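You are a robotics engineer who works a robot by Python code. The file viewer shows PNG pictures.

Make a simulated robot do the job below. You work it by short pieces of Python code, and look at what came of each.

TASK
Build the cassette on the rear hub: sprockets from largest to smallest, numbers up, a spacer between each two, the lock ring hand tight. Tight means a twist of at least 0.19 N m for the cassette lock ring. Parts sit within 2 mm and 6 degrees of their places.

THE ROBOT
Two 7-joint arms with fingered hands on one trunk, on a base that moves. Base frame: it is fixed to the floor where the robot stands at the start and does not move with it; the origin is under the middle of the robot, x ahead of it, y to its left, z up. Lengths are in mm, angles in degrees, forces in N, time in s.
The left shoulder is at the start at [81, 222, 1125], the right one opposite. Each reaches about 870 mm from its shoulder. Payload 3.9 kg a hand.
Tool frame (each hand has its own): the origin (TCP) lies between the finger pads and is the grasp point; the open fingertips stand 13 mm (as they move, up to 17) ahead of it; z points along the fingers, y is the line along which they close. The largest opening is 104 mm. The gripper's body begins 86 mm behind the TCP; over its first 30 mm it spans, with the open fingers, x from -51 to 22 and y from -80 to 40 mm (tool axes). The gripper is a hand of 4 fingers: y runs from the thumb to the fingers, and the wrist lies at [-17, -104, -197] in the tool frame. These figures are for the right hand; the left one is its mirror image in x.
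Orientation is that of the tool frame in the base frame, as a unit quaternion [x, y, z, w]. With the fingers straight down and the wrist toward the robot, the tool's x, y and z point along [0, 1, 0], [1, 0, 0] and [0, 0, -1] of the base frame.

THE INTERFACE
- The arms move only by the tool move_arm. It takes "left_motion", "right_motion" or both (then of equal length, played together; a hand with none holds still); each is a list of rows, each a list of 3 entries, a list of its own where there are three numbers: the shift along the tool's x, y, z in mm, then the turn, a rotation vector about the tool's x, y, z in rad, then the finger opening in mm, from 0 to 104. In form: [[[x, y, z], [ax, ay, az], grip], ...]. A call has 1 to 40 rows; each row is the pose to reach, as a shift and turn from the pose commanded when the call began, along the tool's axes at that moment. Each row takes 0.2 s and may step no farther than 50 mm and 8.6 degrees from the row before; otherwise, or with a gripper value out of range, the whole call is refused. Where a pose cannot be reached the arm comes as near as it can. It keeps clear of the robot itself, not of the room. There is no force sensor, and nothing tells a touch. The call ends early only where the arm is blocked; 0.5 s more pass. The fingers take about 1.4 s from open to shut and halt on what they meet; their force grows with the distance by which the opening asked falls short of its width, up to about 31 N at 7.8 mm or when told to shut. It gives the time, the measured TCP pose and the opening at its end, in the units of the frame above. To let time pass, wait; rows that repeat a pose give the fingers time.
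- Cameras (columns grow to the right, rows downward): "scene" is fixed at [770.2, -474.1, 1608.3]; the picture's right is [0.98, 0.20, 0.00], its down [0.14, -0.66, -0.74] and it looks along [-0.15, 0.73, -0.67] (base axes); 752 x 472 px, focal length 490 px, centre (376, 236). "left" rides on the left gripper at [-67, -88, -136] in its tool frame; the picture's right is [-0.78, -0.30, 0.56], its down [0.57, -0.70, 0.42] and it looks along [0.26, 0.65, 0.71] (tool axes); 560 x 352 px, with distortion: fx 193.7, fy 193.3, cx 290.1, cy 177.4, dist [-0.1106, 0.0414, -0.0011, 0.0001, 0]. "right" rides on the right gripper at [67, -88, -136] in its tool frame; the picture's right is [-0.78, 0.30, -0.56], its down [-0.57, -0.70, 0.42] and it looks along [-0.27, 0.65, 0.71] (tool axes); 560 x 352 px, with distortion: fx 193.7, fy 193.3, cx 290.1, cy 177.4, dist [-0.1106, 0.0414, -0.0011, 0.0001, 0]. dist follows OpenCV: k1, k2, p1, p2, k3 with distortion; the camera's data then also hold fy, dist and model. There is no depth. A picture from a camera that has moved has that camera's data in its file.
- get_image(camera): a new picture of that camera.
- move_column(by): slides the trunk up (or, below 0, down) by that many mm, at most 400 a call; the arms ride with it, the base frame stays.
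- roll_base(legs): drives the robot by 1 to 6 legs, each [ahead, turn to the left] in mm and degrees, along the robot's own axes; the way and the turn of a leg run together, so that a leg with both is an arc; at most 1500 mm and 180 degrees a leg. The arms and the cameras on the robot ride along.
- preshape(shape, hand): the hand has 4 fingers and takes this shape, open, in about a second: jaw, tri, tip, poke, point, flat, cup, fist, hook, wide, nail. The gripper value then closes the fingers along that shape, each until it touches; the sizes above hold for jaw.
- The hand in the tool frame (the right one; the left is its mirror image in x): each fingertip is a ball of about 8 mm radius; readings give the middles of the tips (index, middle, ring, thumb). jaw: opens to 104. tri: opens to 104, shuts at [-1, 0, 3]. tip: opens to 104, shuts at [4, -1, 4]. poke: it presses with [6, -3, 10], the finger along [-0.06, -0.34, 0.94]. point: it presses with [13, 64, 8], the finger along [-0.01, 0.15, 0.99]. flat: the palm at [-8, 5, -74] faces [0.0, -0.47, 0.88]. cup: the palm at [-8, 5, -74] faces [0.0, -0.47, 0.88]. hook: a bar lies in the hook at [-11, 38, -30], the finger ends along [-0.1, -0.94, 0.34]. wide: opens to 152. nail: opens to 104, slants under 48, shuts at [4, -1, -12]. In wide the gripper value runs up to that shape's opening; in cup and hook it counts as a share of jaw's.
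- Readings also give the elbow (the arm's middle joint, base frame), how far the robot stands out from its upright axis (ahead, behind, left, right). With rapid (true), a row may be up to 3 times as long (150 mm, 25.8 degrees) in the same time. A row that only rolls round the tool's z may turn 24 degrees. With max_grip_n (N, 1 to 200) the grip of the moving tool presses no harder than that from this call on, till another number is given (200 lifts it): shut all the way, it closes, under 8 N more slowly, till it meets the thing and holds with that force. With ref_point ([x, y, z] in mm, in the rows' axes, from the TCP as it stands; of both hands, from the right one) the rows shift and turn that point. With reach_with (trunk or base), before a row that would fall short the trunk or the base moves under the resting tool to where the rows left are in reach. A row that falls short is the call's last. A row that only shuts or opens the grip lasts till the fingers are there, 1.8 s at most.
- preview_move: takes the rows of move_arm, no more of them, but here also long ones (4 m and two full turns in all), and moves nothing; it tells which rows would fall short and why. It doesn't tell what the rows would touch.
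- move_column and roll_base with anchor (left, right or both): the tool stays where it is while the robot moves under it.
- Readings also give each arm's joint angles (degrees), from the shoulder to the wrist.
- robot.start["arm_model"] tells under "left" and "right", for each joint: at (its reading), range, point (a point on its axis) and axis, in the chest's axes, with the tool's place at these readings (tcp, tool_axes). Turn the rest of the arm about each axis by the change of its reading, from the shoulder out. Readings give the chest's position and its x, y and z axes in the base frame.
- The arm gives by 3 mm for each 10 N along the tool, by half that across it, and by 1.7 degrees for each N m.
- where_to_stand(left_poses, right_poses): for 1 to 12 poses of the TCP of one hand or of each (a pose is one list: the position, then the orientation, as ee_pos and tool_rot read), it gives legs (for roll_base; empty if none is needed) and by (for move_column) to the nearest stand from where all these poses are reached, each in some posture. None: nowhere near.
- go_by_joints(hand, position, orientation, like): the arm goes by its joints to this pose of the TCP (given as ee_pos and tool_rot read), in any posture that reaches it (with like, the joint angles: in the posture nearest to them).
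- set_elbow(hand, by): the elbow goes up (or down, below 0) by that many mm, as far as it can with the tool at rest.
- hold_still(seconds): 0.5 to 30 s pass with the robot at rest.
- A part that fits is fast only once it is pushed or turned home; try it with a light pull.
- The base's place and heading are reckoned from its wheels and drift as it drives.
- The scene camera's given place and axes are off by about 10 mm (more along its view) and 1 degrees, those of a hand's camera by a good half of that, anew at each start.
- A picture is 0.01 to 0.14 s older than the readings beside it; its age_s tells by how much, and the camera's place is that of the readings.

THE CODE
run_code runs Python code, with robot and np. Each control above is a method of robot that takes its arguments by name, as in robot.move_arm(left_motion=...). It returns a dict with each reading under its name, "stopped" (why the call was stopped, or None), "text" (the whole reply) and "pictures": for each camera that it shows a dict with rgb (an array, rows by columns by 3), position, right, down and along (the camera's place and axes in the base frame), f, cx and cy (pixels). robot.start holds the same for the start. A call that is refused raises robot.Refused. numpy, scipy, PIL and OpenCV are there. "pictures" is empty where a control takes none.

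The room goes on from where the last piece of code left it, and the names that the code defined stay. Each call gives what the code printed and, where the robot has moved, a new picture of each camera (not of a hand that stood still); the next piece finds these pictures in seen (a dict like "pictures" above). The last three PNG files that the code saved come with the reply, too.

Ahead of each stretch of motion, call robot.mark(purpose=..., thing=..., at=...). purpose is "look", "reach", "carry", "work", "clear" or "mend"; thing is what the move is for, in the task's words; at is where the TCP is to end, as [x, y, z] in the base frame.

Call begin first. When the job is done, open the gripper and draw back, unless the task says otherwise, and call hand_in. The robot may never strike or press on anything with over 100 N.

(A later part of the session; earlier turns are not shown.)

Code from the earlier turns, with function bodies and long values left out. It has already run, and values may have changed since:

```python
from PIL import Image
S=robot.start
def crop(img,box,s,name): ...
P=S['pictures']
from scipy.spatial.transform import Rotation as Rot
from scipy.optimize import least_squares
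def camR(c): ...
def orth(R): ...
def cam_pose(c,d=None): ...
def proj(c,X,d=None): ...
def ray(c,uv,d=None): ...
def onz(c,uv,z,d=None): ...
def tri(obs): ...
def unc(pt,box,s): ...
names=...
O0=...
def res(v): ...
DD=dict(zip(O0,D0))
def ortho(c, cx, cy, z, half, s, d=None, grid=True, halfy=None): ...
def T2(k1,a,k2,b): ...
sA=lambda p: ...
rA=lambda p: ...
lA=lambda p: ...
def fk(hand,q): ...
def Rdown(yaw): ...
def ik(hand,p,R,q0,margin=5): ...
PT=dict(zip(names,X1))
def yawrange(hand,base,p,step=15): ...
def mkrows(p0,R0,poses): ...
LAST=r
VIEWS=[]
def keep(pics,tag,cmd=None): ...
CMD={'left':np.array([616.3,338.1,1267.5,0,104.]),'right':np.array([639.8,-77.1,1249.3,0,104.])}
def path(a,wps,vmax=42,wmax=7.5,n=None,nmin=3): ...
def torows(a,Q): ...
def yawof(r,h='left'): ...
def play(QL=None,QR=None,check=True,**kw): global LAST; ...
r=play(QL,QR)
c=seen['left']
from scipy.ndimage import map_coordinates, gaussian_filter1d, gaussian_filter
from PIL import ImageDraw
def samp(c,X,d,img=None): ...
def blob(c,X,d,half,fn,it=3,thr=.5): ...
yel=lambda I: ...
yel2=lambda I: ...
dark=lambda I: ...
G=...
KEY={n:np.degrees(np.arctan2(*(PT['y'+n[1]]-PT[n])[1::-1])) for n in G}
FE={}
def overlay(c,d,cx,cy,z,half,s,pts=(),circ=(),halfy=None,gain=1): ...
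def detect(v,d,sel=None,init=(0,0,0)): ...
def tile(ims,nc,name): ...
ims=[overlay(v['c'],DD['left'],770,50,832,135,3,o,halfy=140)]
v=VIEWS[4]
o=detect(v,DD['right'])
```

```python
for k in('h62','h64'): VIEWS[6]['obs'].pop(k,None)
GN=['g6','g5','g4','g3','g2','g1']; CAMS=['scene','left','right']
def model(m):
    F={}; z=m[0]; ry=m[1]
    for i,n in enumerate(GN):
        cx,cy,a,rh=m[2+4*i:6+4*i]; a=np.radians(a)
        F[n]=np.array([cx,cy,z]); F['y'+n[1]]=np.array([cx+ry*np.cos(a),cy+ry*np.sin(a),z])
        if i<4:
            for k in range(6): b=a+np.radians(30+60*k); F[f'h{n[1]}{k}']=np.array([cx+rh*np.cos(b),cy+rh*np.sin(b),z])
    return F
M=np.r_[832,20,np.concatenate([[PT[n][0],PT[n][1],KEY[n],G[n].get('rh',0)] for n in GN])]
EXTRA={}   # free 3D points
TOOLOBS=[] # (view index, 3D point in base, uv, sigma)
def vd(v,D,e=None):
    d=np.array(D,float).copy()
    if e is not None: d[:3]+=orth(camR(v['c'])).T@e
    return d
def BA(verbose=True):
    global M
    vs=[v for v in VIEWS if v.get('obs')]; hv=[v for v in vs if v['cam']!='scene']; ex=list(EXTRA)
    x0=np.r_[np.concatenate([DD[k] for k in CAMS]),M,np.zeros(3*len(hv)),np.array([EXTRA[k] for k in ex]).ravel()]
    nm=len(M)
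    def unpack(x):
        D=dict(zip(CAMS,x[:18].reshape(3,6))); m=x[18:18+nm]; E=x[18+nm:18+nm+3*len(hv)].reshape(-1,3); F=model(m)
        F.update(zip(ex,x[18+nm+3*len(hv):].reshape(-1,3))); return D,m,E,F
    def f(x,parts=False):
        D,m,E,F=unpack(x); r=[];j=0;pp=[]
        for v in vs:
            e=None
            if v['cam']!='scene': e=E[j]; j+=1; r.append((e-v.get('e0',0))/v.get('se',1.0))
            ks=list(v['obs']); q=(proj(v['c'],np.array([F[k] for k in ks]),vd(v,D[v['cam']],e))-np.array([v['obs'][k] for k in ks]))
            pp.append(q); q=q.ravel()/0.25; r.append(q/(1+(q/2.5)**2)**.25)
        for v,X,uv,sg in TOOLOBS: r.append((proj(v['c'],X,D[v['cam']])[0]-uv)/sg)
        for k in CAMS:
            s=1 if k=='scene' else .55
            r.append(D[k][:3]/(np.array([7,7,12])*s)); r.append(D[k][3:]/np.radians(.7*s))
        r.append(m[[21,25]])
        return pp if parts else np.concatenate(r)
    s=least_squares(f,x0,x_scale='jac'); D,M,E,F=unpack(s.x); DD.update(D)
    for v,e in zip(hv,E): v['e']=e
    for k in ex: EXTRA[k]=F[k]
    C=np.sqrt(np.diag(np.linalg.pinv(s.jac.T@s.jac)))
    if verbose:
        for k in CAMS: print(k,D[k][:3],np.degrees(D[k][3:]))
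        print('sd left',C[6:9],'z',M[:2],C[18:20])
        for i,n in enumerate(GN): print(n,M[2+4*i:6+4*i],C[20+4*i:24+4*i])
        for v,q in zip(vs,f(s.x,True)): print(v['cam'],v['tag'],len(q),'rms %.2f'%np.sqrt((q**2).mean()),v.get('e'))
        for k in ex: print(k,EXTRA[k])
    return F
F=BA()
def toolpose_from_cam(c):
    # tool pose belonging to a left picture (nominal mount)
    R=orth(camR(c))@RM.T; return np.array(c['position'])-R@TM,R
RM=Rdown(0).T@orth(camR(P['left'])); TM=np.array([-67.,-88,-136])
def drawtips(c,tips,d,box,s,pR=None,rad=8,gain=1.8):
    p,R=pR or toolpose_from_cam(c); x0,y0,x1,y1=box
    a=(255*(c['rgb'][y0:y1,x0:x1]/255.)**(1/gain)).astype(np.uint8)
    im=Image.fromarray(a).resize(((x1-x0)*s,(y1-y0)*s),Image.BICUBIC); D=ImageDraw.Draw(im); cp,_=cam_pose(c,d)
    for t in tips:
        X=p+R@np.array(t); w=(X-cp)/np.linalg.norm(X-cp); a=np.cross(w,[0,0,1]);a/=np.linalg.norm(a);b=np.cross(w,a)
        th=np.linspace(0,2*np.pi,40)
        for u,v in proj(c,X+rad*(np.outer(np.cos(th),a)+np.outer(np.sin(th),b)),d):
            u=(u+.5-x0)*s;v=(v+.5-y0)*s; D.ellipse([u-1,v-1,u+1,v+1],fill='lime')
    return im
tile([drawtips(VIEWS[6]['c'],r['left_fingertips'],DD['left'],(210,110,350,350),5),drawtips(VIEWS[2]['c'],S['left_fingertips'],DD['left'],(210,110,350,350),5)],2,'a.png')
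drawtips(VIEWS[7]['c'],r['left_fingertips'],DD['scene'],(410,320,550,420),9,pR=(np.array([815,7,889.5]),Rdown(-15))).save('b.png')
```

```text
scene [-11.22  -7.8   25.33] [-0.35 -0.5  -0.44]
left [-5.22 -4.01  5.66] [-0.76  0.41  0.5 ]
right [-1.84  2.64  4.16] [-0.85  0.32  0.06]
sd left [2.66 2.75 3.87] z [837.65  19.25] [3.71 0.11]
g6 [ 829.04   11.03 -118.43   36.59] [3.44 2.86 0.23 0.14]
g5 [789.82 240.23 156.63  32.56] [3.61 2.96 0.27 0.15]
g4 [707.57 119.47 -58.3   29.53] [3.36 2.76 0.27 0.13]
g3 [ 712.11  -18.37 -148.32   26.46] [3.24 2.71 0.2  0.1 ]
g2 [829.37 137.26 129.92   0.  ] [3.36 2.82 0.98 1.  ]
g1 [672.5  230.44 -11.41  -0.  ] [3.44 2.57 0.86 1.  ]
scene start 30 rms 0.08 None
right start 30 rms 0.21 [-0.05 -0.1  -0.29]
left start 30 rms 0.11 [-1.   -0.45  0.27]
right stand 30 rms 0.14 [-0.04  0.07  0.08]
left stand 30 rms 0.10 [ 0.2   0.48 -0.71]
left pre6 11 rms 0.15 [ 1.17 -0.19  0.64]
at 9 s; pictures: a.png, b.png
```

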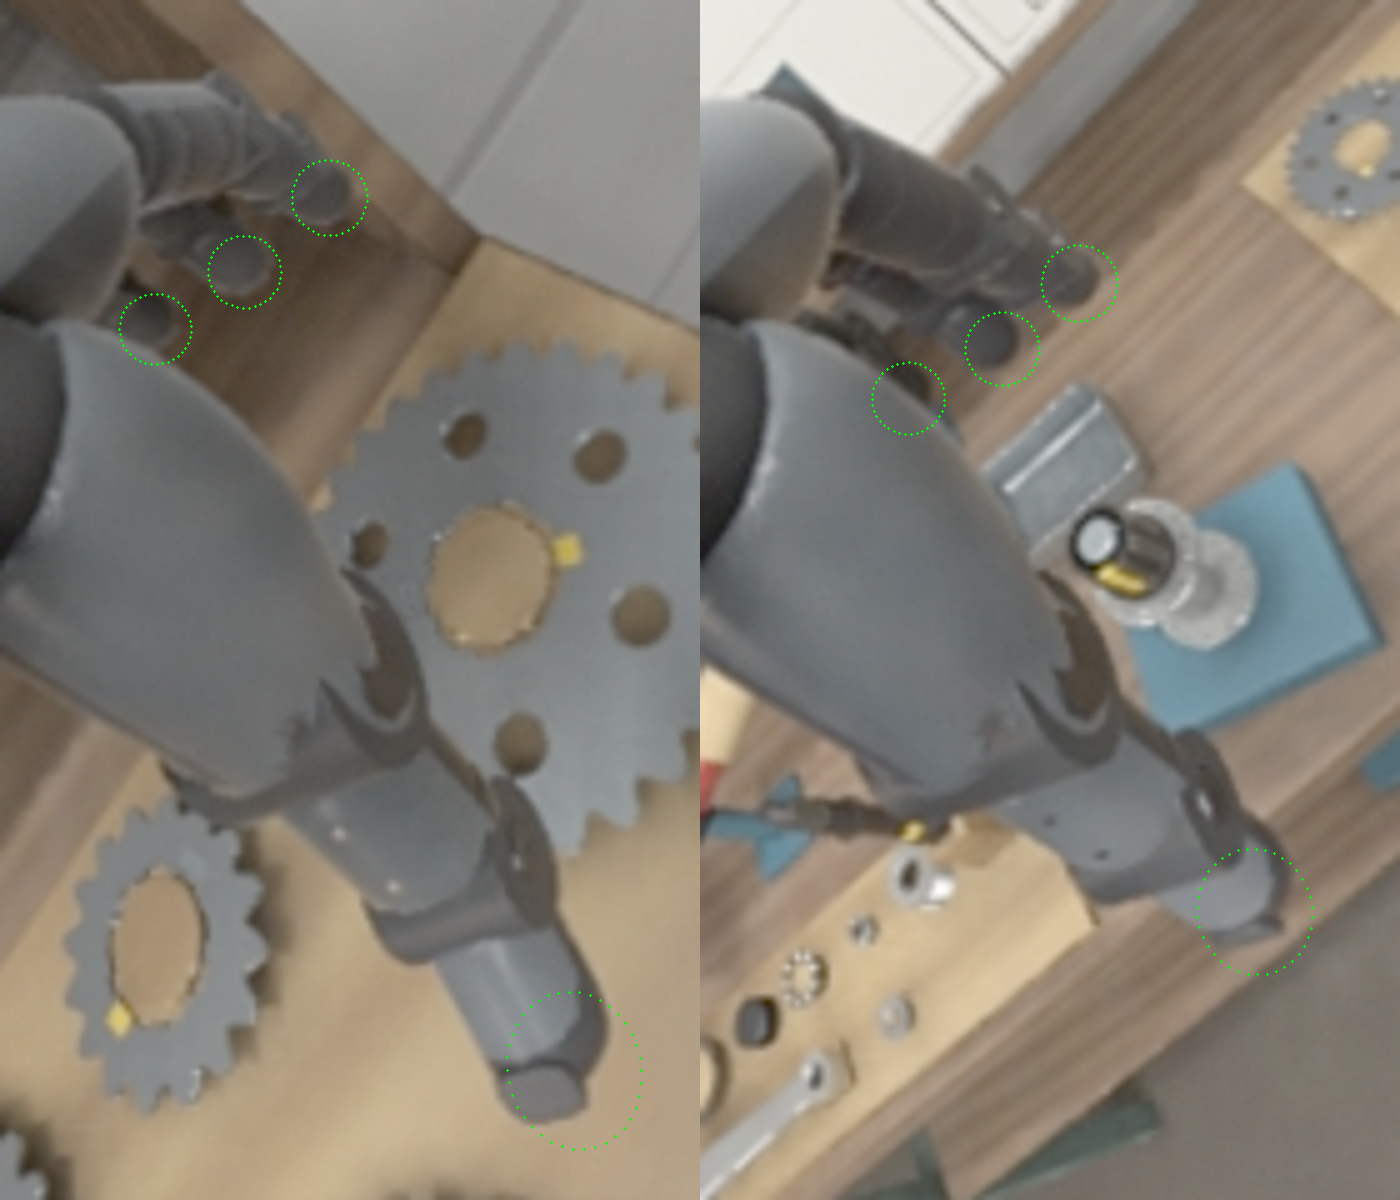

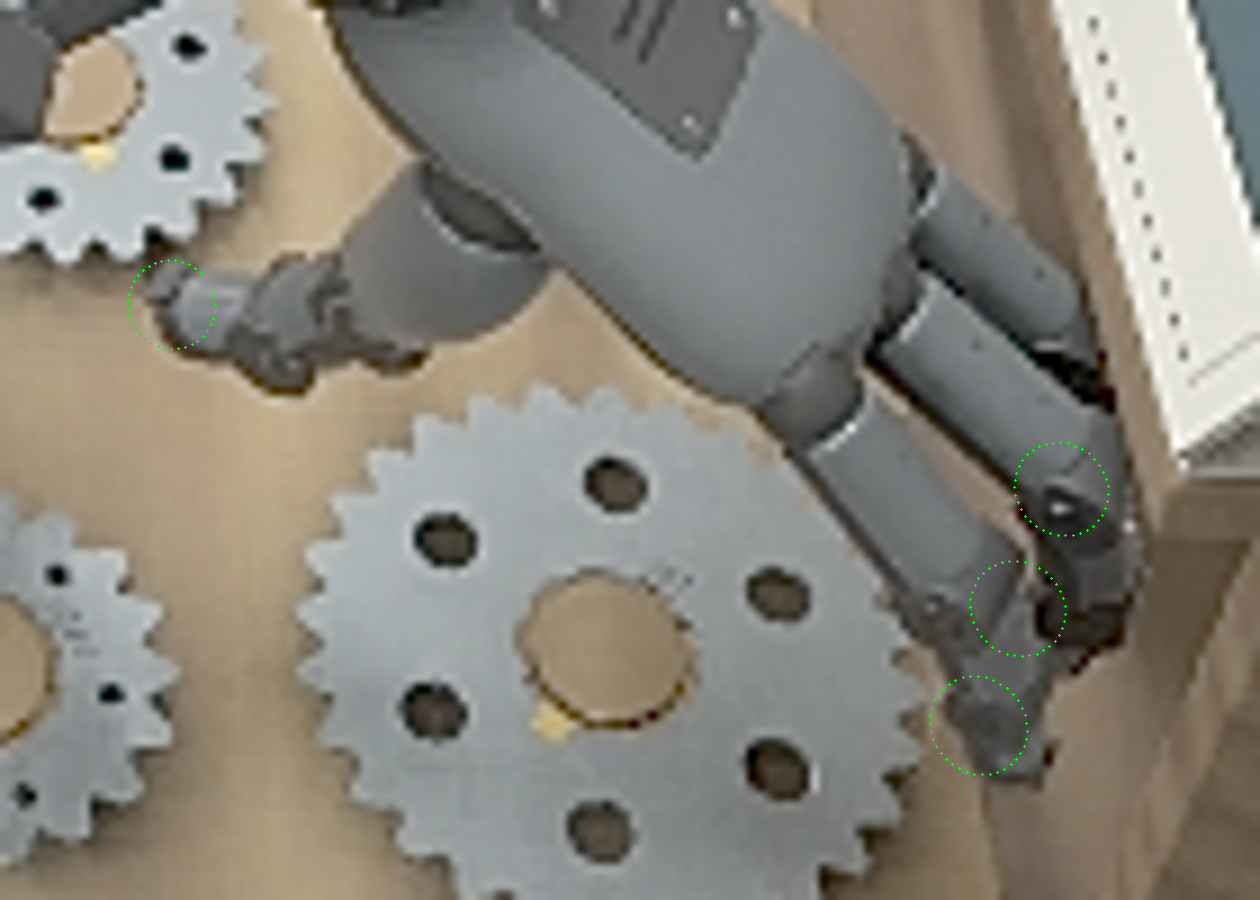

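```python
def circfit(c,X,r,d,fn,sign,w=2.5,angs=None,fixr=False,it=3,step=6,minc=0):
    X=np.array(X,float); th=np.radians(np.arange(0,360,step) if angs is None else np.array(angs,float)); U=np.c_[np.cos(th),np.sin(th),0*th]
    for i in range(it):
        t=np.arange(-w,w+.01,.1); I=fn(samp(c,X+U[:,None,:]*(r+t)[None,:,None],d))
        g=sign*gaussian_filter1d(I,3,axis=1,order=1,mode='nearest'); j=g[:,2:-2].argmax(1)+2; gm=g[np.arange(len(j)),j]
        ok=(j>2)&(j<len(t)-3)&(gm>max(minc,.3*np.median(gm)))
        E=X+U*(r+t[j])[:,None]
        s=least_squares(lambda p:np.linalg.norm(E[ok,:2]-p[:2],axis=1)-(r if fixr else p[2]),[X[0],X[1],r],loss='cauchy',f_scale=.3)
        X[:2]=s.x[:2]; r=r if fixr else s.x[2]
    return X,r,np.median(np.abs(s.fun)),E[ok]
wood=lambda I:I[...,0]-I[...,2]
red=lambda I:I[...,0]
for i,ns in [(0,['g1','g2']),(1,['g1','g2']),(2,['g1','g2']),(4,['g1','g2']),(5,['g1','g2']),(6,['g2'])]:
    v=VIEWS[i]; d=vd(v,DD[v['cam']],v.get('e'))
    for n in ns:
        X=F['y'+n[1]]-19.25*np.array([np.cos(np.radians(KEY[n])),np.sin(np.radians(KEY[n])),0])
        Y,rr,e,_=circfit(v['c'],X,15.8,d,wood,-1,w=4,angs=KEY[n]+np.arange(35,326,6)); print(i,n,Y,round(rr,2),round(e,2))
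        v['obs'][n]=proj(v['c'],Y,d)[0]
def tp(v,t,pR=None):
    p,R=pR or toolpose_from_cam(v['c']); return p+R@np.array(t)
ft=r['left_fingertips']; fs=S['left_fingertips']
TOOLOBS[:]=[]
for t,uv,sg in [(ft[0],(322,195),1),(ft[1],(240,265),1),(ft[2],(146,319),1.2),(ft[3],(552,1050),2.5)]: TOOLOBS.append((VIEWS[6],tp(VIEWS[6],t),unc(uv,(210,110),5),sg))
for t,uv,sg in [(fs[0],(372,278),1),(fs[1],(292,342),1),(fs[3],(535,895),2.5)]: TOOLOBS.append((VIEWS[2],tp(VIEWS[2],t),unc(uv,(210,110),5),sg))
pR=(np.array([815,7,889.5]),Rdown(-15))
for t,uv,sg in [(ft[0],(977,718),1),(ft[3],(187,312),1.2)]: TOOLOBS.append((VIEWS[7],tp(VIEWS[7],t,pR),unc(uv,(410,320),9),sg))
F=BA()
print(toolpose_from_cam(VIEWS[6]['c'])[0])
```

```text
0 g1 [672.19 229.78 837.65] 16.3 0.21
0 g2 [823.5  134.7  837.65] 16.5 0.27
1 g1 [671.89 229.39 837.65] 16.0 0.2
1 g2 [824.19 134.57 837.65] 16.28 0.33
2 g1 [671.87 229.36 837.65] 16.19 0.2
2 g2 [824.08 133.89 837.65] 16.13 0.38
4 g1 [671.87 229.22 837.65] 16.32 0.29
4 g2 [823.98 134.19 837.65] 16.46 0.21
5 g1 [672.06 229.58 837.65] 16.07 0.2
5 g2 [823.9  134.51 837.65] 16.5 0.2
6 g2 [823.55 134.12 837.65] 16.35 0.43
scene [-11.61  -8.08  25.11] [-0.41 -0.6  -0.45]
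left [-3.29 -2.76  4.79] [-0.79  0.37  0.45]
right [-2.1   4.08  3.83] [-0.86  0.29 -0.  ]
sd left [0.55 0.66 1.23] z [836.73  19.24] [1.27 0.1 ]
g6 [ 827.48   10.6  -118.37   36.6 ] [0.96 0.86 0.21 0.13]
g5 [787.94 239.75 156.69  32.56] [1.04 0.9  0.25 0.14]
g4 [705.82 118.92 -58.24  29.53] [0.91 0.83 0.25 0.12]
g3 [ 710.52  -18.94 -148.25   26.47] [0.91 0.85 0.17 0.09]
g2 [821.98 133.76 110.53   0.  ] [0.99 0.89 1.02 1.  ]
g1 [670.28 228.88  -8.39   0.  ] [1.   0.92 1.12 1.  ]
scene start 32 rms 0.08 None
right start 32 rms 0.21 [-0.14 -0.22 -0.31]
left start 32 rms 0.11 [-1.02 -0.39  0.35]
right stand 32 rms 0.14 [-0.04  0.15  0.05]
left stand 32 rms 0.10 [ 0.2   0.65 -0.66]
left pre6 12 rms 0.14 [ 1.79 -0.31  0.81]
[812.68   5.55 889.27]
at 9 s; pictures: none, as the robot has not moved
```

```python
def vray(i,uv): v=VIEWS[i]; return ray(v['c'],uv,vd(v,DD[v['cam']],v.get('e')))
for j,n in enumerate(names):
    if n[0] in 'slc':
        o=[vray(0,O0['scene'][j]),vray(1,O0['right'][j]),vray(2,O0['left'][j])]
        if n=='c3': o.append(vray(6,unc((228,-7),(260,160),5)))
        PT[n]=tri(o); print(n,PT[n])
for nm,a,b in [('blkFR',(600,1042),(810,103)),('blkFL',(32,935),(1045,590)),('yel',(322,187),(300,408)),('top',(418,197),(272,327))]:
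    print(nm,tri([vray(0,unc(a,(360,160),14)),vray(2,unc(b,(270,195),14))]))
v=VIEWS[6]
tile([overlay(v['c'],vd(v,DD['left'],v['e']),827.5,10.6,836.7,75,6,circ=[(F['g6'],58.5),(F['g6'],16.3)],gain=1.6),overlay(VIEWS[0]['c'],DD['scene'],827.5,10.6,836.7,75,6,circ=[(F['g6'],58.5),(F['g6'],16.3)])],2,'a.png')
tile([overlay(VIEWS[i]['c'],vd(VIEWS[i],DD[VIEWS[i]['cam']],VIEWS[i].get('e')),625,-10,836,55,4,halfy=110) for i in (0,1,2,5)],2,'b.png')
crop(VIEWS[5]['c']['rgb'],(320,250,400,320),14,'c.png')
```

```text
sp1 [581.9  228.01 837.81]
sp2 [594.23 167.99 837.24]
sp3 [606.8  108.52 836.7 ]
sp4 [619.12  48.61 837.06]
sp5 [631.84 -11.52 837.04]
lock [639.51 -76.39 837.61]
c1 [544.29 249.52 828.57]
c2 [833.91 310.73 827.72]
c3 [908.34 -44.99 827.27]
c4 [ 618.71 -107.3   827.15]
blkFR [634.48 367.09 847.02]
blkFL [536.97 371.92 846.63]
yel [574.11 429.02 963.7 ]
top [589.1  429.72 962.95]
at 9 s; pictures: a.png, b.png, c.png
```

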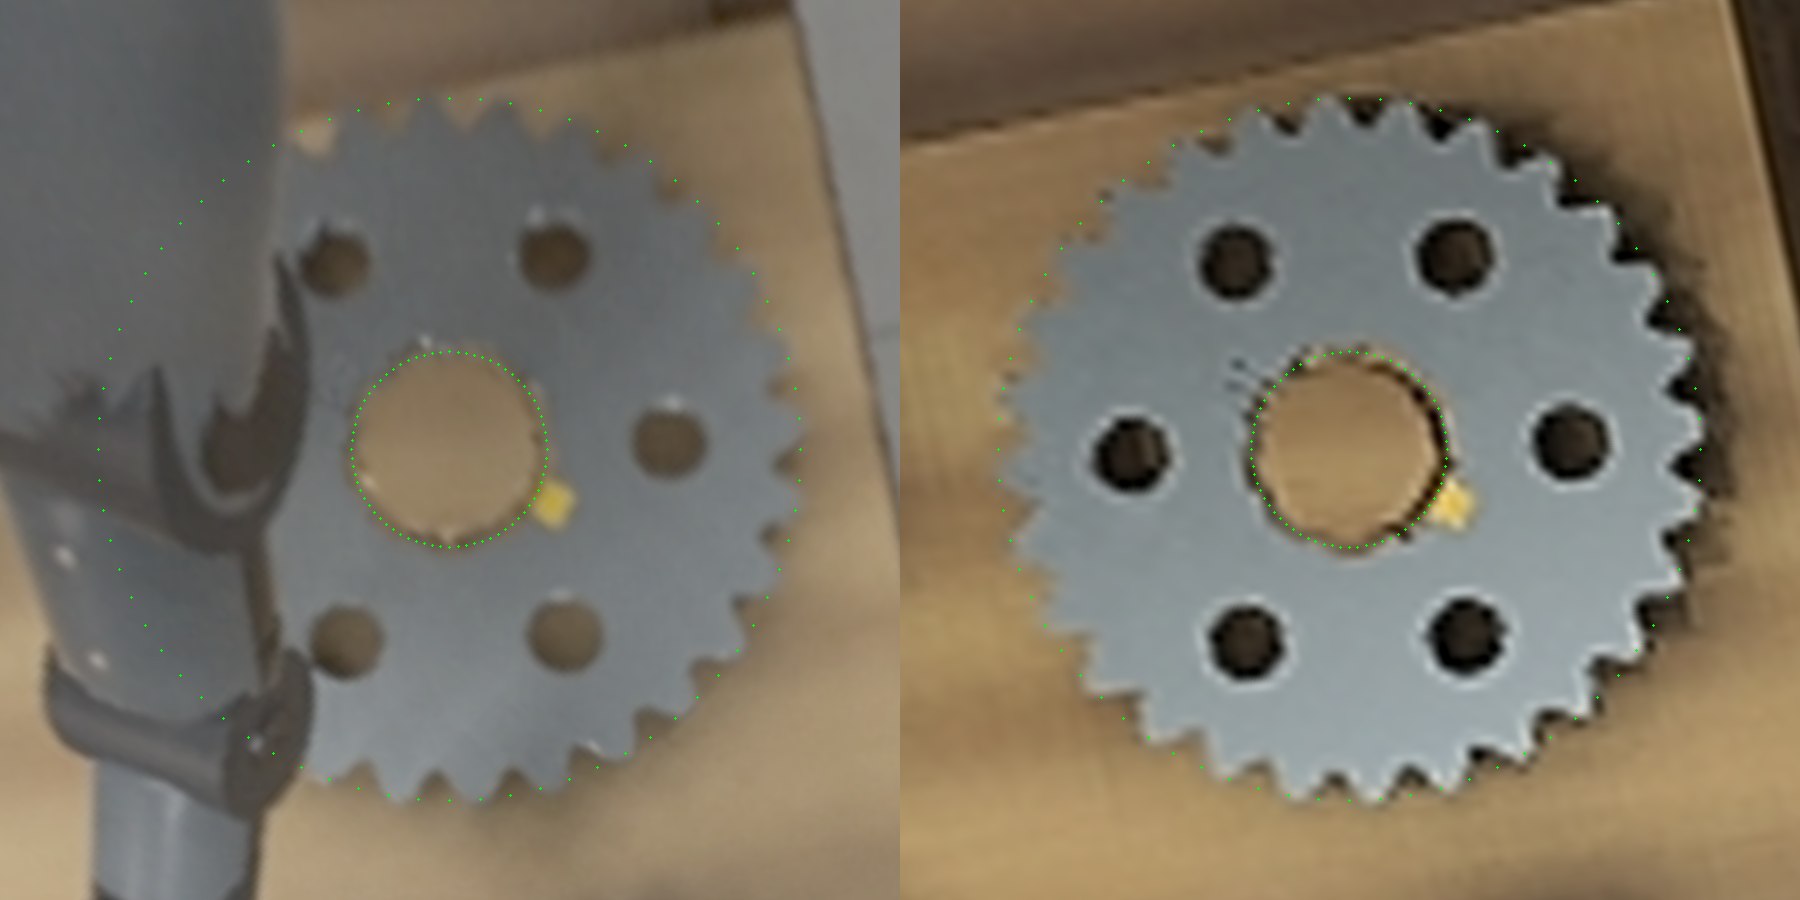

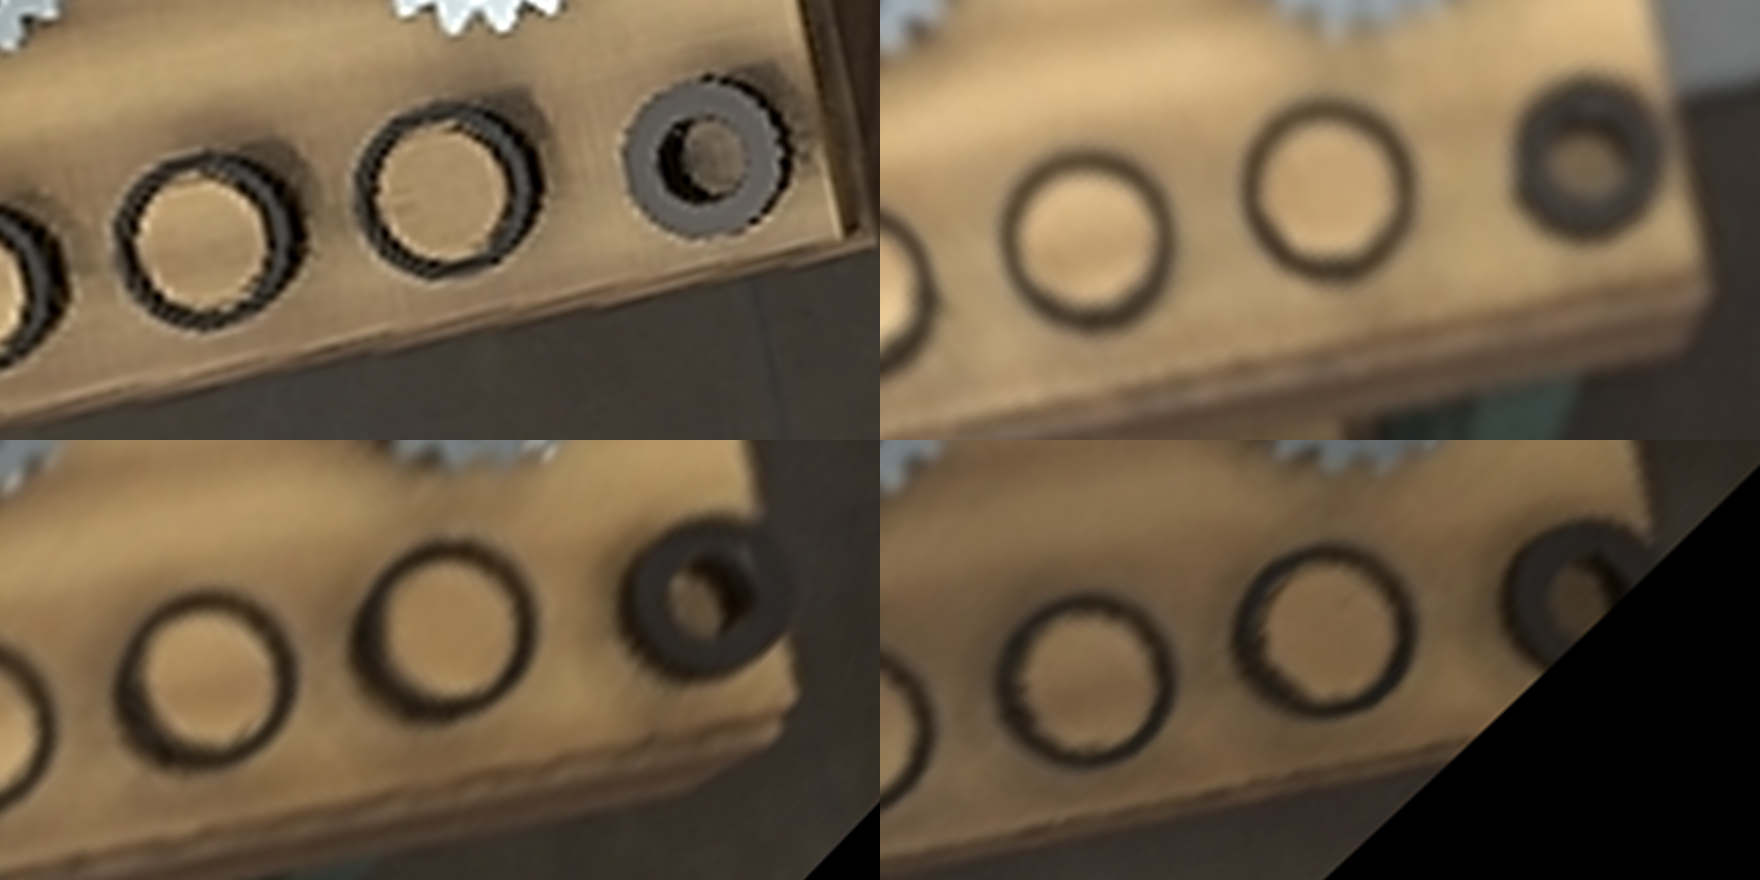

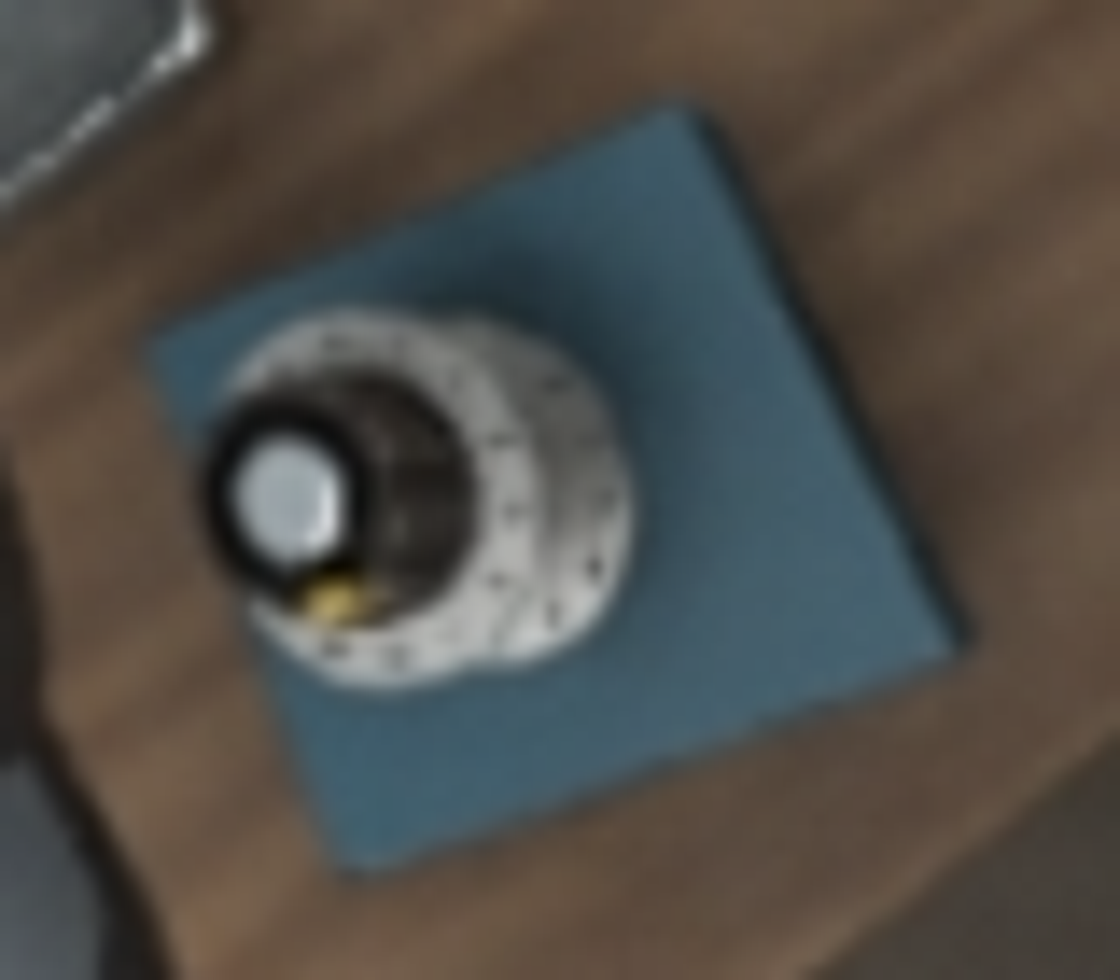

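```python
p6,R6=np.array([815,7,889.5]),Rdown(-15)
for nm,a,b in [('thumbIP',(518,860),(281,374)),('thumbMCP',(388,680),(395,358)),('nail',(541,1090),(166,283)),('idxnail',(290,130),(1020,765))]:
    o=[vray(6,unc(a,(210,110),5)),ray(VIEWS[7]['c'],unc(b,(410,320),9),DD['scene'])]
    X=tri(o); print(nm,R6.T@(X-p6),[float(np.linalg.norm(np.cross(X-p,v.ravel())).round(1)) for p,v in o])
def gcrop(img,box,s,gain=1.8):
    x0,y0,x1,y1=box; a=(255*(img[y0:y1,x0:x1]/255.)**(1/gain)).astype(np.uint8)
    return Image.fromarray(a).resize((int((x1-x0)*s),int((y1-y0)*s)),Image.BICUBIC)
tile([gcrop(VIEWS[0]['c']['rgb'],(150,180,320,330),5),gcrop(VIEWS[0]['c']['rgb'],(270,30,380,140),7),gcrop(VIEWS[3]['c']['rgb'],(330,0,470,80),6),gcrop(VIEWS[3]['c']['rgb'],(280,150,430,280),5)],2,'a.png')
```

```text
thumbIP [ -4.9  -56.33  -8.78] [0.1, 0.1]
thumbMCP [ -8.63 -35.48 -33.56] [0.1, 0.1]
nail [ -0.48 -81.41 -15.1 ] [0.2, 0.2]
idxnail [-22.11  84.5  -19.63] [3.3, 3.3]
at 9 s; pictures: a.png
```

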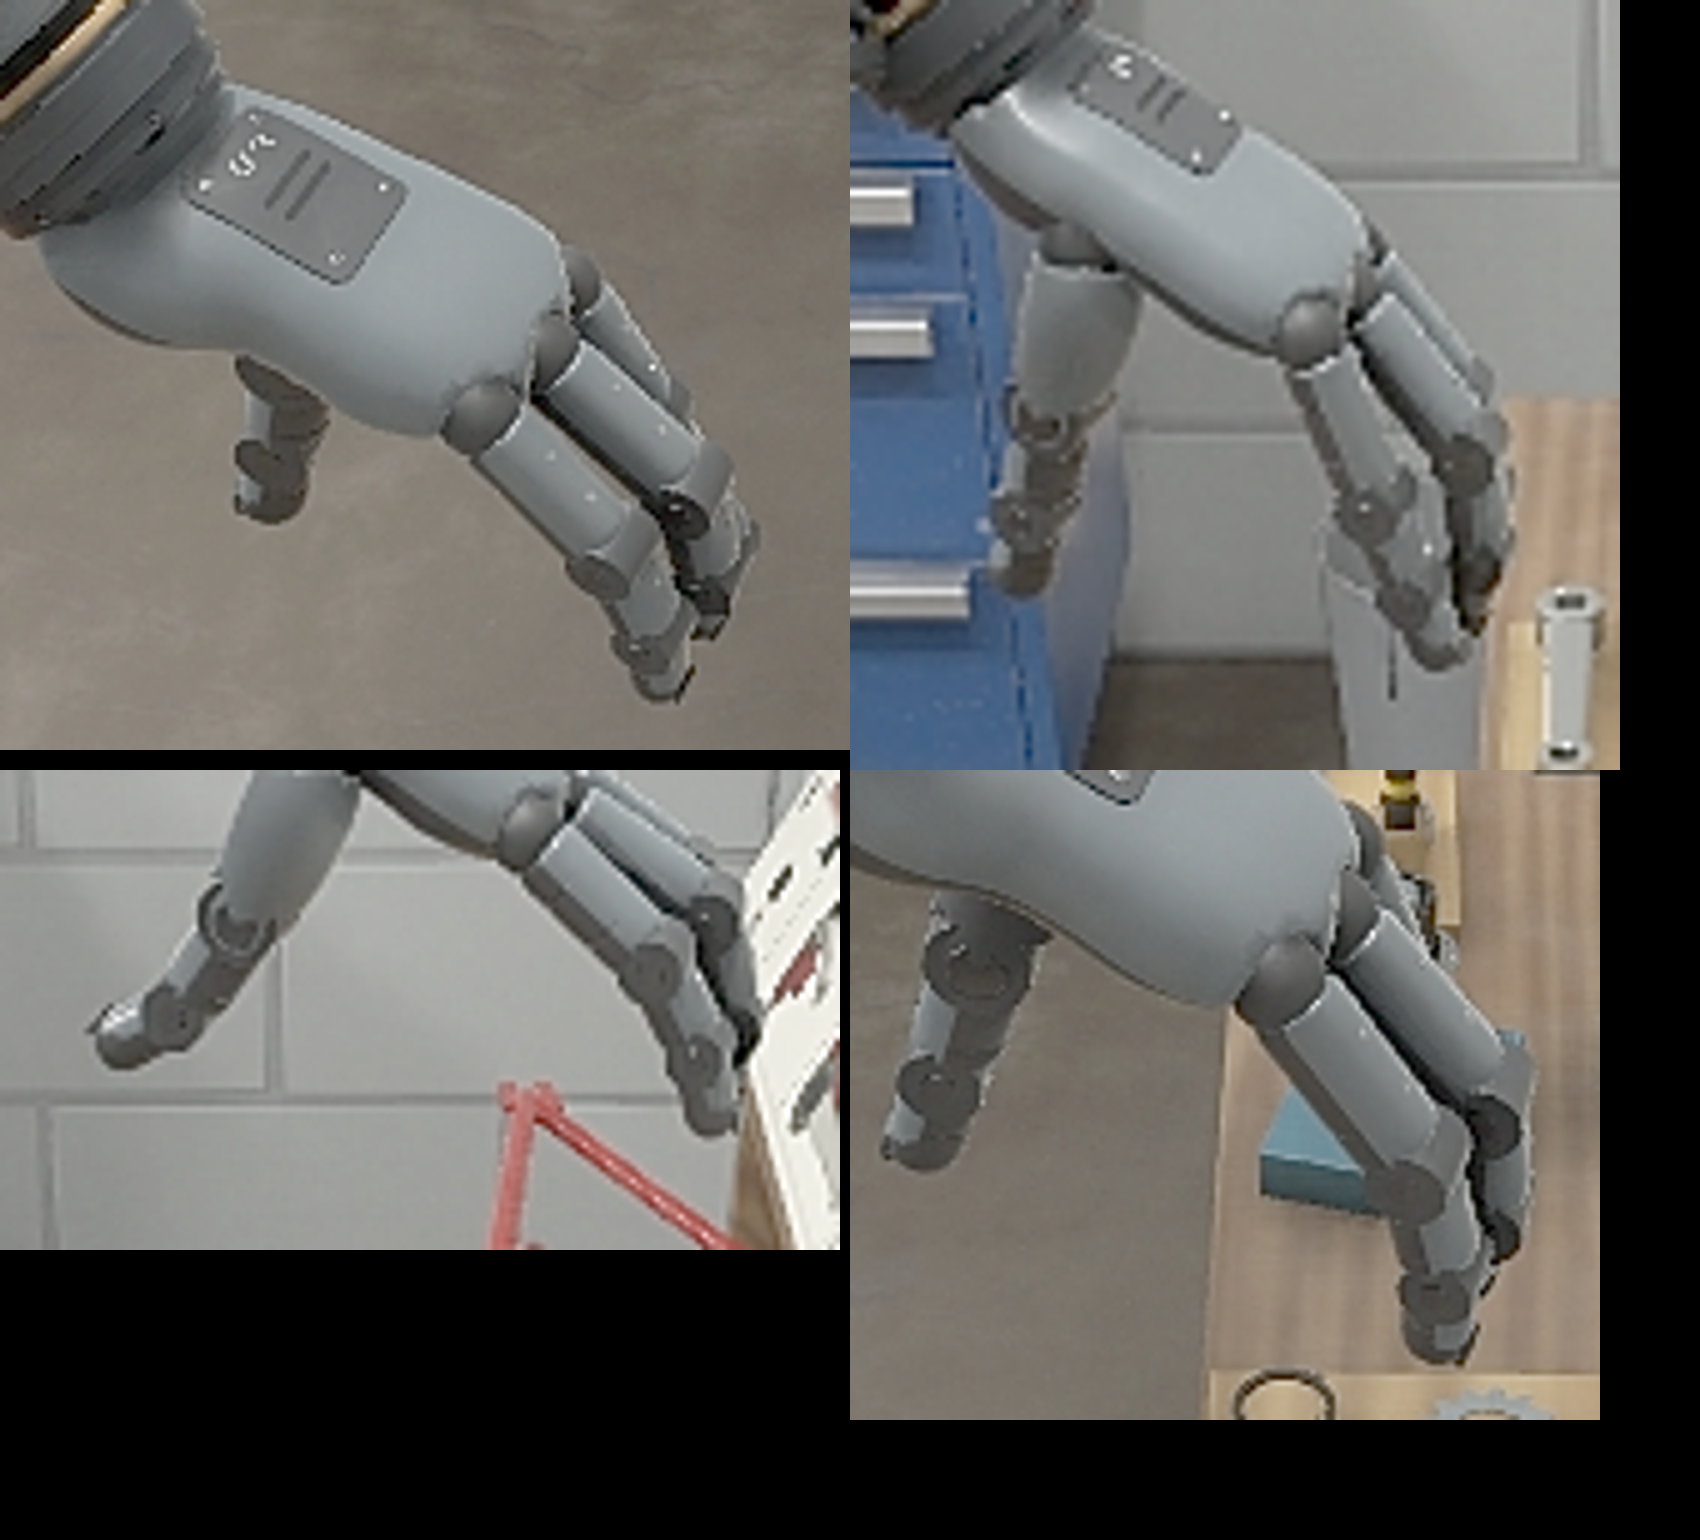

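```python
def ax(yaw): R=Rdown(yaw); return R[:,0],R[:,1]
def go(wps,tag=None,**kw):
    pk={k:kw.pop(k) for k in('vmax','wmax','n','nmin') if k in kw}
    r=play(path(CMD['left'],wps,**pk),**kw)
    if tag: snap(tag)
    return r
def snap(tag):
    l=robot.get_image(camera='left'); s=robot.get_image(camera='scene')
    cl=l['pictures']['left']; cs=s['pictures']['scene']
    pc,Rc=toolpose_from_cam(cl); pm=np.array(LAST['left_ee_pos'])
    VIEWS.append(dict(cam='left',tag=tag,c=cl,cmd=CMD['left'].copy(),r={k:v for k,v in LAST.items() if k not in('pictures','text')},e0=(pm-pc)/2,se=.7))
    VIEWS.append(dict(cam='scene',tag=tag,c=cs,cmd=CMD['left'].copy()))
    print('views',len(VIEWS)-2,len(VIEWS)-1,'cam-cmd',pc-CMD['left'][:3],'rot err',np.degrees(Rot.from_matrix(Rdown(CMD['left'][3]).T@Rc).as_rotvec()),'tips',LAST['left_fingertips'])
xh,yh=ax(-15)
tgt=F['g6']-2*yh-3*xh+[0,1,0]
robot.mark(purpose='reach',thing='largest sprocket',at=[tgt[0],tgt[1],835])
r=go([[tgt[0],tgt[1],847,-15,127]],tag='low6',vmax=18)
v=VIEWS[-2]
tile([drawtips(v['c'],r['left_fingertips'],DD['left'],(200,110,380,340),5),drawtips(VIEWS[-1]['c'],r['left_fingertips'],DD['scene'],(420,340,540,440),8,pR=(CMD['left'][:3],Rdown(-15)))],2,'a.png')
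```

```text
t 10.7 stopped None cmd [824.78   9.22 847.   -15.   127.  ] d [-0.78  0.88 -0.6 ] yaw -14.95 tilt [-0.09 -0.07] grip 116.9
views 8 9 cam-cmd [-1.69 -0.11  0.75] rot err [ 0.12 -0.06 -0.08] tips [[-12.8, 68.0, -2.6], [11.0, 70.4, -3.1], [35.9, 71.6, -6.9], [0.0, -67.1, -2.0]]
at 11 s; pictures: scene, left, a.png
```

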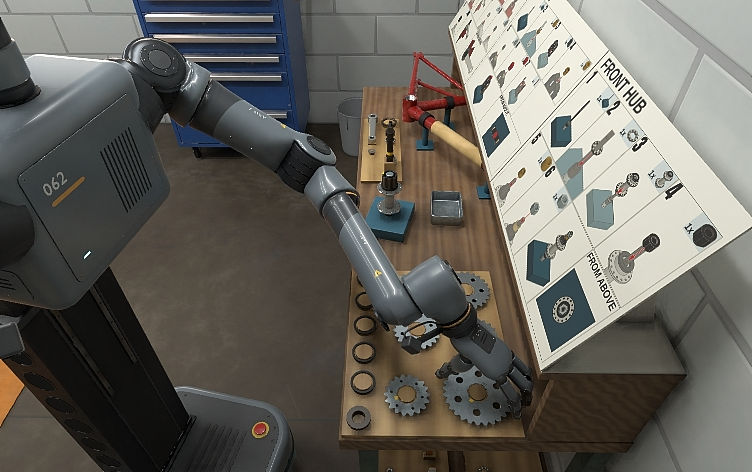

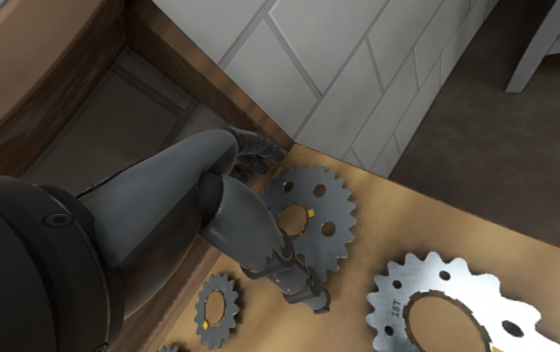

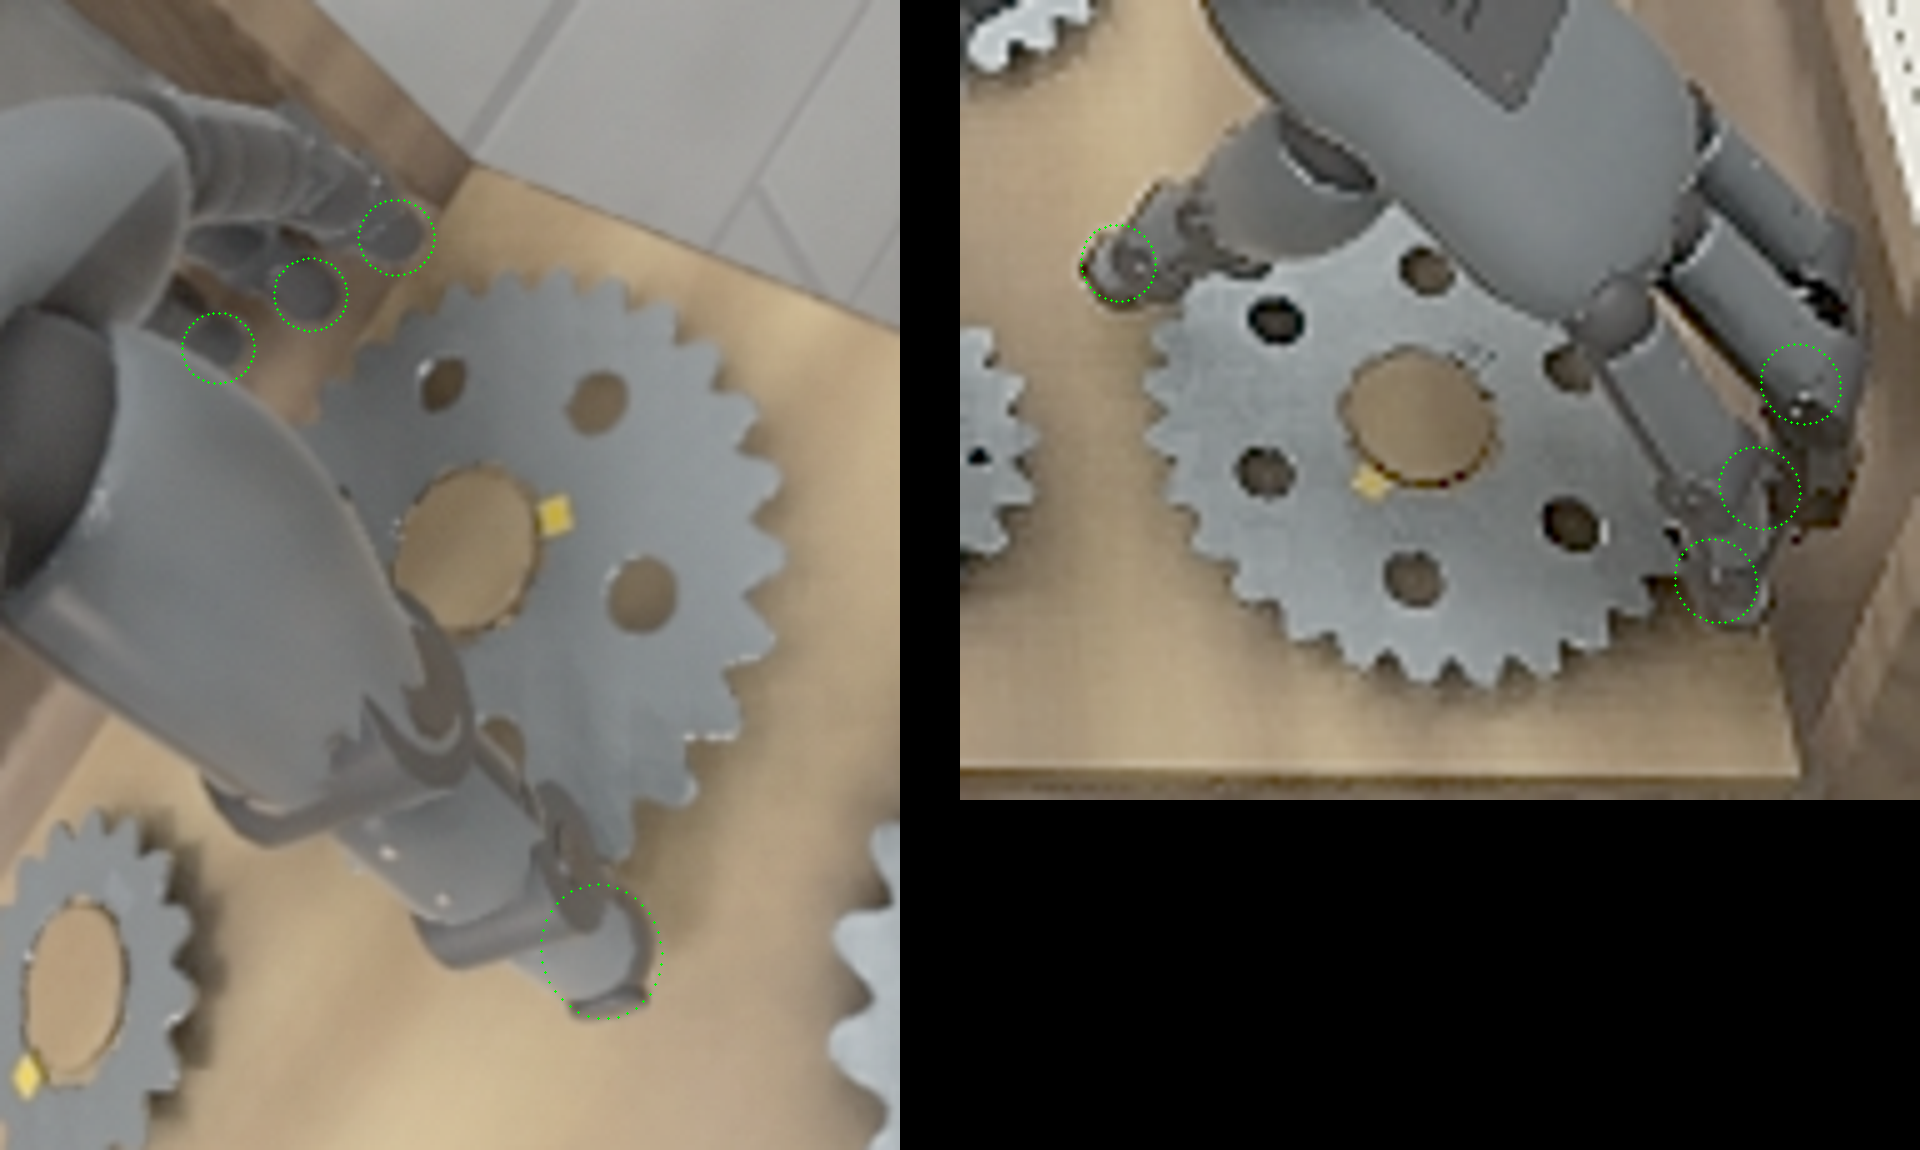

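```python
def vdv(v): return vd(v,DD[v['cam']],v.get('e',v.get('e0')) if v['cam']!='scene' else None)
def updFE():
    for k in FE: FE[k]=F[k].copy()
updFE()
v=VIEWS[8]; o=detect(v,vdv(v),sel=lambda k:k in('y6','y2','h60','h61','h62','h32','h33','h34'))
Y,rr,e,_=circfit(v['c'],F['g2'],16.3,vdv(v),wood,-1,w=4,angs=KEY['g2']+np.arange(35,326,6)); v['obs']['g2']=proj(v['c'],Y,vdv(v))[0]
print({k:(onz(v['c'],u,M[0],vdv(v))[0]-F[k])[:2] for k,u in v['obs'].items()})
ft=r['left_fingertips']
for t,uv,sg in [(ft[0],(394,234),1),(ft[1],(306,291),1),(ft[2],(212,338),1.2),(ft[3],(594,948),2)]: TOOLOBS.append((v,tp(v,t),unc(uv,(200,110),5),sg))
VIEWS[6]['e0']=(np.array([815.1,6.1,889.3])-toolpose_from_cam(VIEWS[6]['c'])[0])/2;VIEWS[6]['se']=.7
F=BA(); updFE()
def toolpt(v,uv,axis,val):
    p,R=toolpose_from_cam(v['c']); o,w=ray(v['c'],uv,DD['left']); o=R.T@(o-p); w=R.T@w[0]; return o+w*(val-o[axis])/w[axis]
print('IP',toolpt(v,unc((560,838),(200,110),5),0,-10),toolpt(VIEWS[2],unc((503,803),(210,110),5),0,-10))
q=CMD['left'].copy(); q[4]=128; Q=[q.copy() for i in range(3)]
for i in range(3): Q[i][2]-=(i+1)*0.7; Q[i][4]=131
r=play(np.array(Q)); print(r['left_fingertips'])
```

```text
{'y6': array([0.28, 1.6 ]), 'h60': array([0.07, 1.94]), 'h61': array([-0.47,  2.09]), 'h62': array([-0.12, -4.08]), 'h32': array([0.04, 1.89]), 'h33': array([0.02, 1.74]), 'y2': array([0.14, 2.24]), 'g2': array([0.48, 1.98])}
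scene [-10.76  -7.51  26.74] [-0.38 -0.64 -0.49]
left [-2.76 -2.53  5.24] [-0.83  0.31  0.4 ]
right [-2.79  3.95  4.67] [-0.82  0.25 -0.05]
sd left [0.44 0.56 0.99] z [836.14  19.25] [0.97 0.09]
g6 [ 827.57   11.47 -118.36   36.46] [0.81 0.59 0.19 0.12]
g5 [787.81 240.44 156.76  32.54] [0.94 0.7  0.24 0.14]
g4 [705.88 119.6  -58.18  29.51] [0.8  0.65 0.24 0.12]
g3 [ 710.73  -18.13 -148.15   26.43] [0.76 0.62 0.16 0.08]
g2 [822.03 134.68 111.11   0.  ] [0.86 0.67 0.83 1.  ]
g1 [670.22 229.44  -8.31   0.  ] [0.91 0.77 1.11 1.  ]
scene start 32 rms 0.08 None
right start 32 rms 0.21 [-0.09 -0.26 -0.29]
left start 32 rms 0.11 [-1.06 -0.27  0.18]
right stand 32 rms 0.14 [-0.09  0.23 -0.  ]
left stand 32 rms 0.10 [ 0.04  0.93 -0.87]
left pre6 12 rms 0.13 [2.02 0.6  0.71]
left low6 8 rms 1.32 [ 0.63 -0.32 -0.84]
IP [-10.   -56.59 -21.65] [-10.   -52.17 -20.07]
t 11.7 stopped None cmd [824.78   9.22 844.9  -15.   131.  ] d [-1.48 -0.22 -1.1 ] yaw -14.86 tilt [-0.09 -0.07] grip 130.1
[[-13.1, 72.1, -6.3], [11.1, 72.1, -4.3], [36.8, 72.3, -8.4], [0.4, -72.6, -5.5]]
at 12 s; pictures: scene
```

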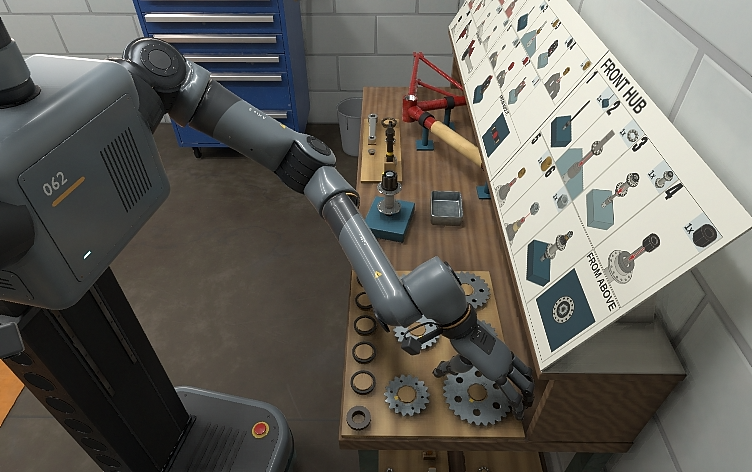

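```python
VIEWS[8]['obs'].pop('h62'); F=BA(verbose=False); updFE(); print(F['g6'],M[:6])
q=CMD['left'].copy(); q[:3]=[825.7,9.0,834.3]
Q=list(path(CMD['left'],[q],vmax=6,n=3))
q2=q.copy(); q2[4]=0
Q+= [q.copy(),q2.copy(),q2.copy()]
r=play(np.array(Q),max_grip_n=12); snap('grip6')
v=VIEWS[-2]
tile([drawtips(v['c'],r['left_fingertips'],DD['left'],(200,110,380,340),5),drawtips(VIEWS[-1]['c'],r['left_fingertips'],DD['scene'],(420,340,540,440),8,pR=(CMD['left'][:3],Rdown(-15)))],2,'a.png')
```

```text
[827.52  11.53 836.13] [ 836.13   19.26  827.52   11.53 -118.25   36.51]
t 13.9 stopped None cmd [825.7   9.  834.3 -15.    0. ] d [ 1.  -0.3  1.5] yaw -14.86 tilt [ 0.37 -0.29] grip 119.9
views 10 11 cam-cmd [-1.01 -2.19  3.51] rot err [-0.4  -0.19 -0.08] tips [[-12.3, 60.8, 2.9], [10.0, 66.5, 1.1], [33.8, 55.8, 1.3], [0.4, -72.6, -5.5]]
at 14 s; pictures: scene, left, a.png
```

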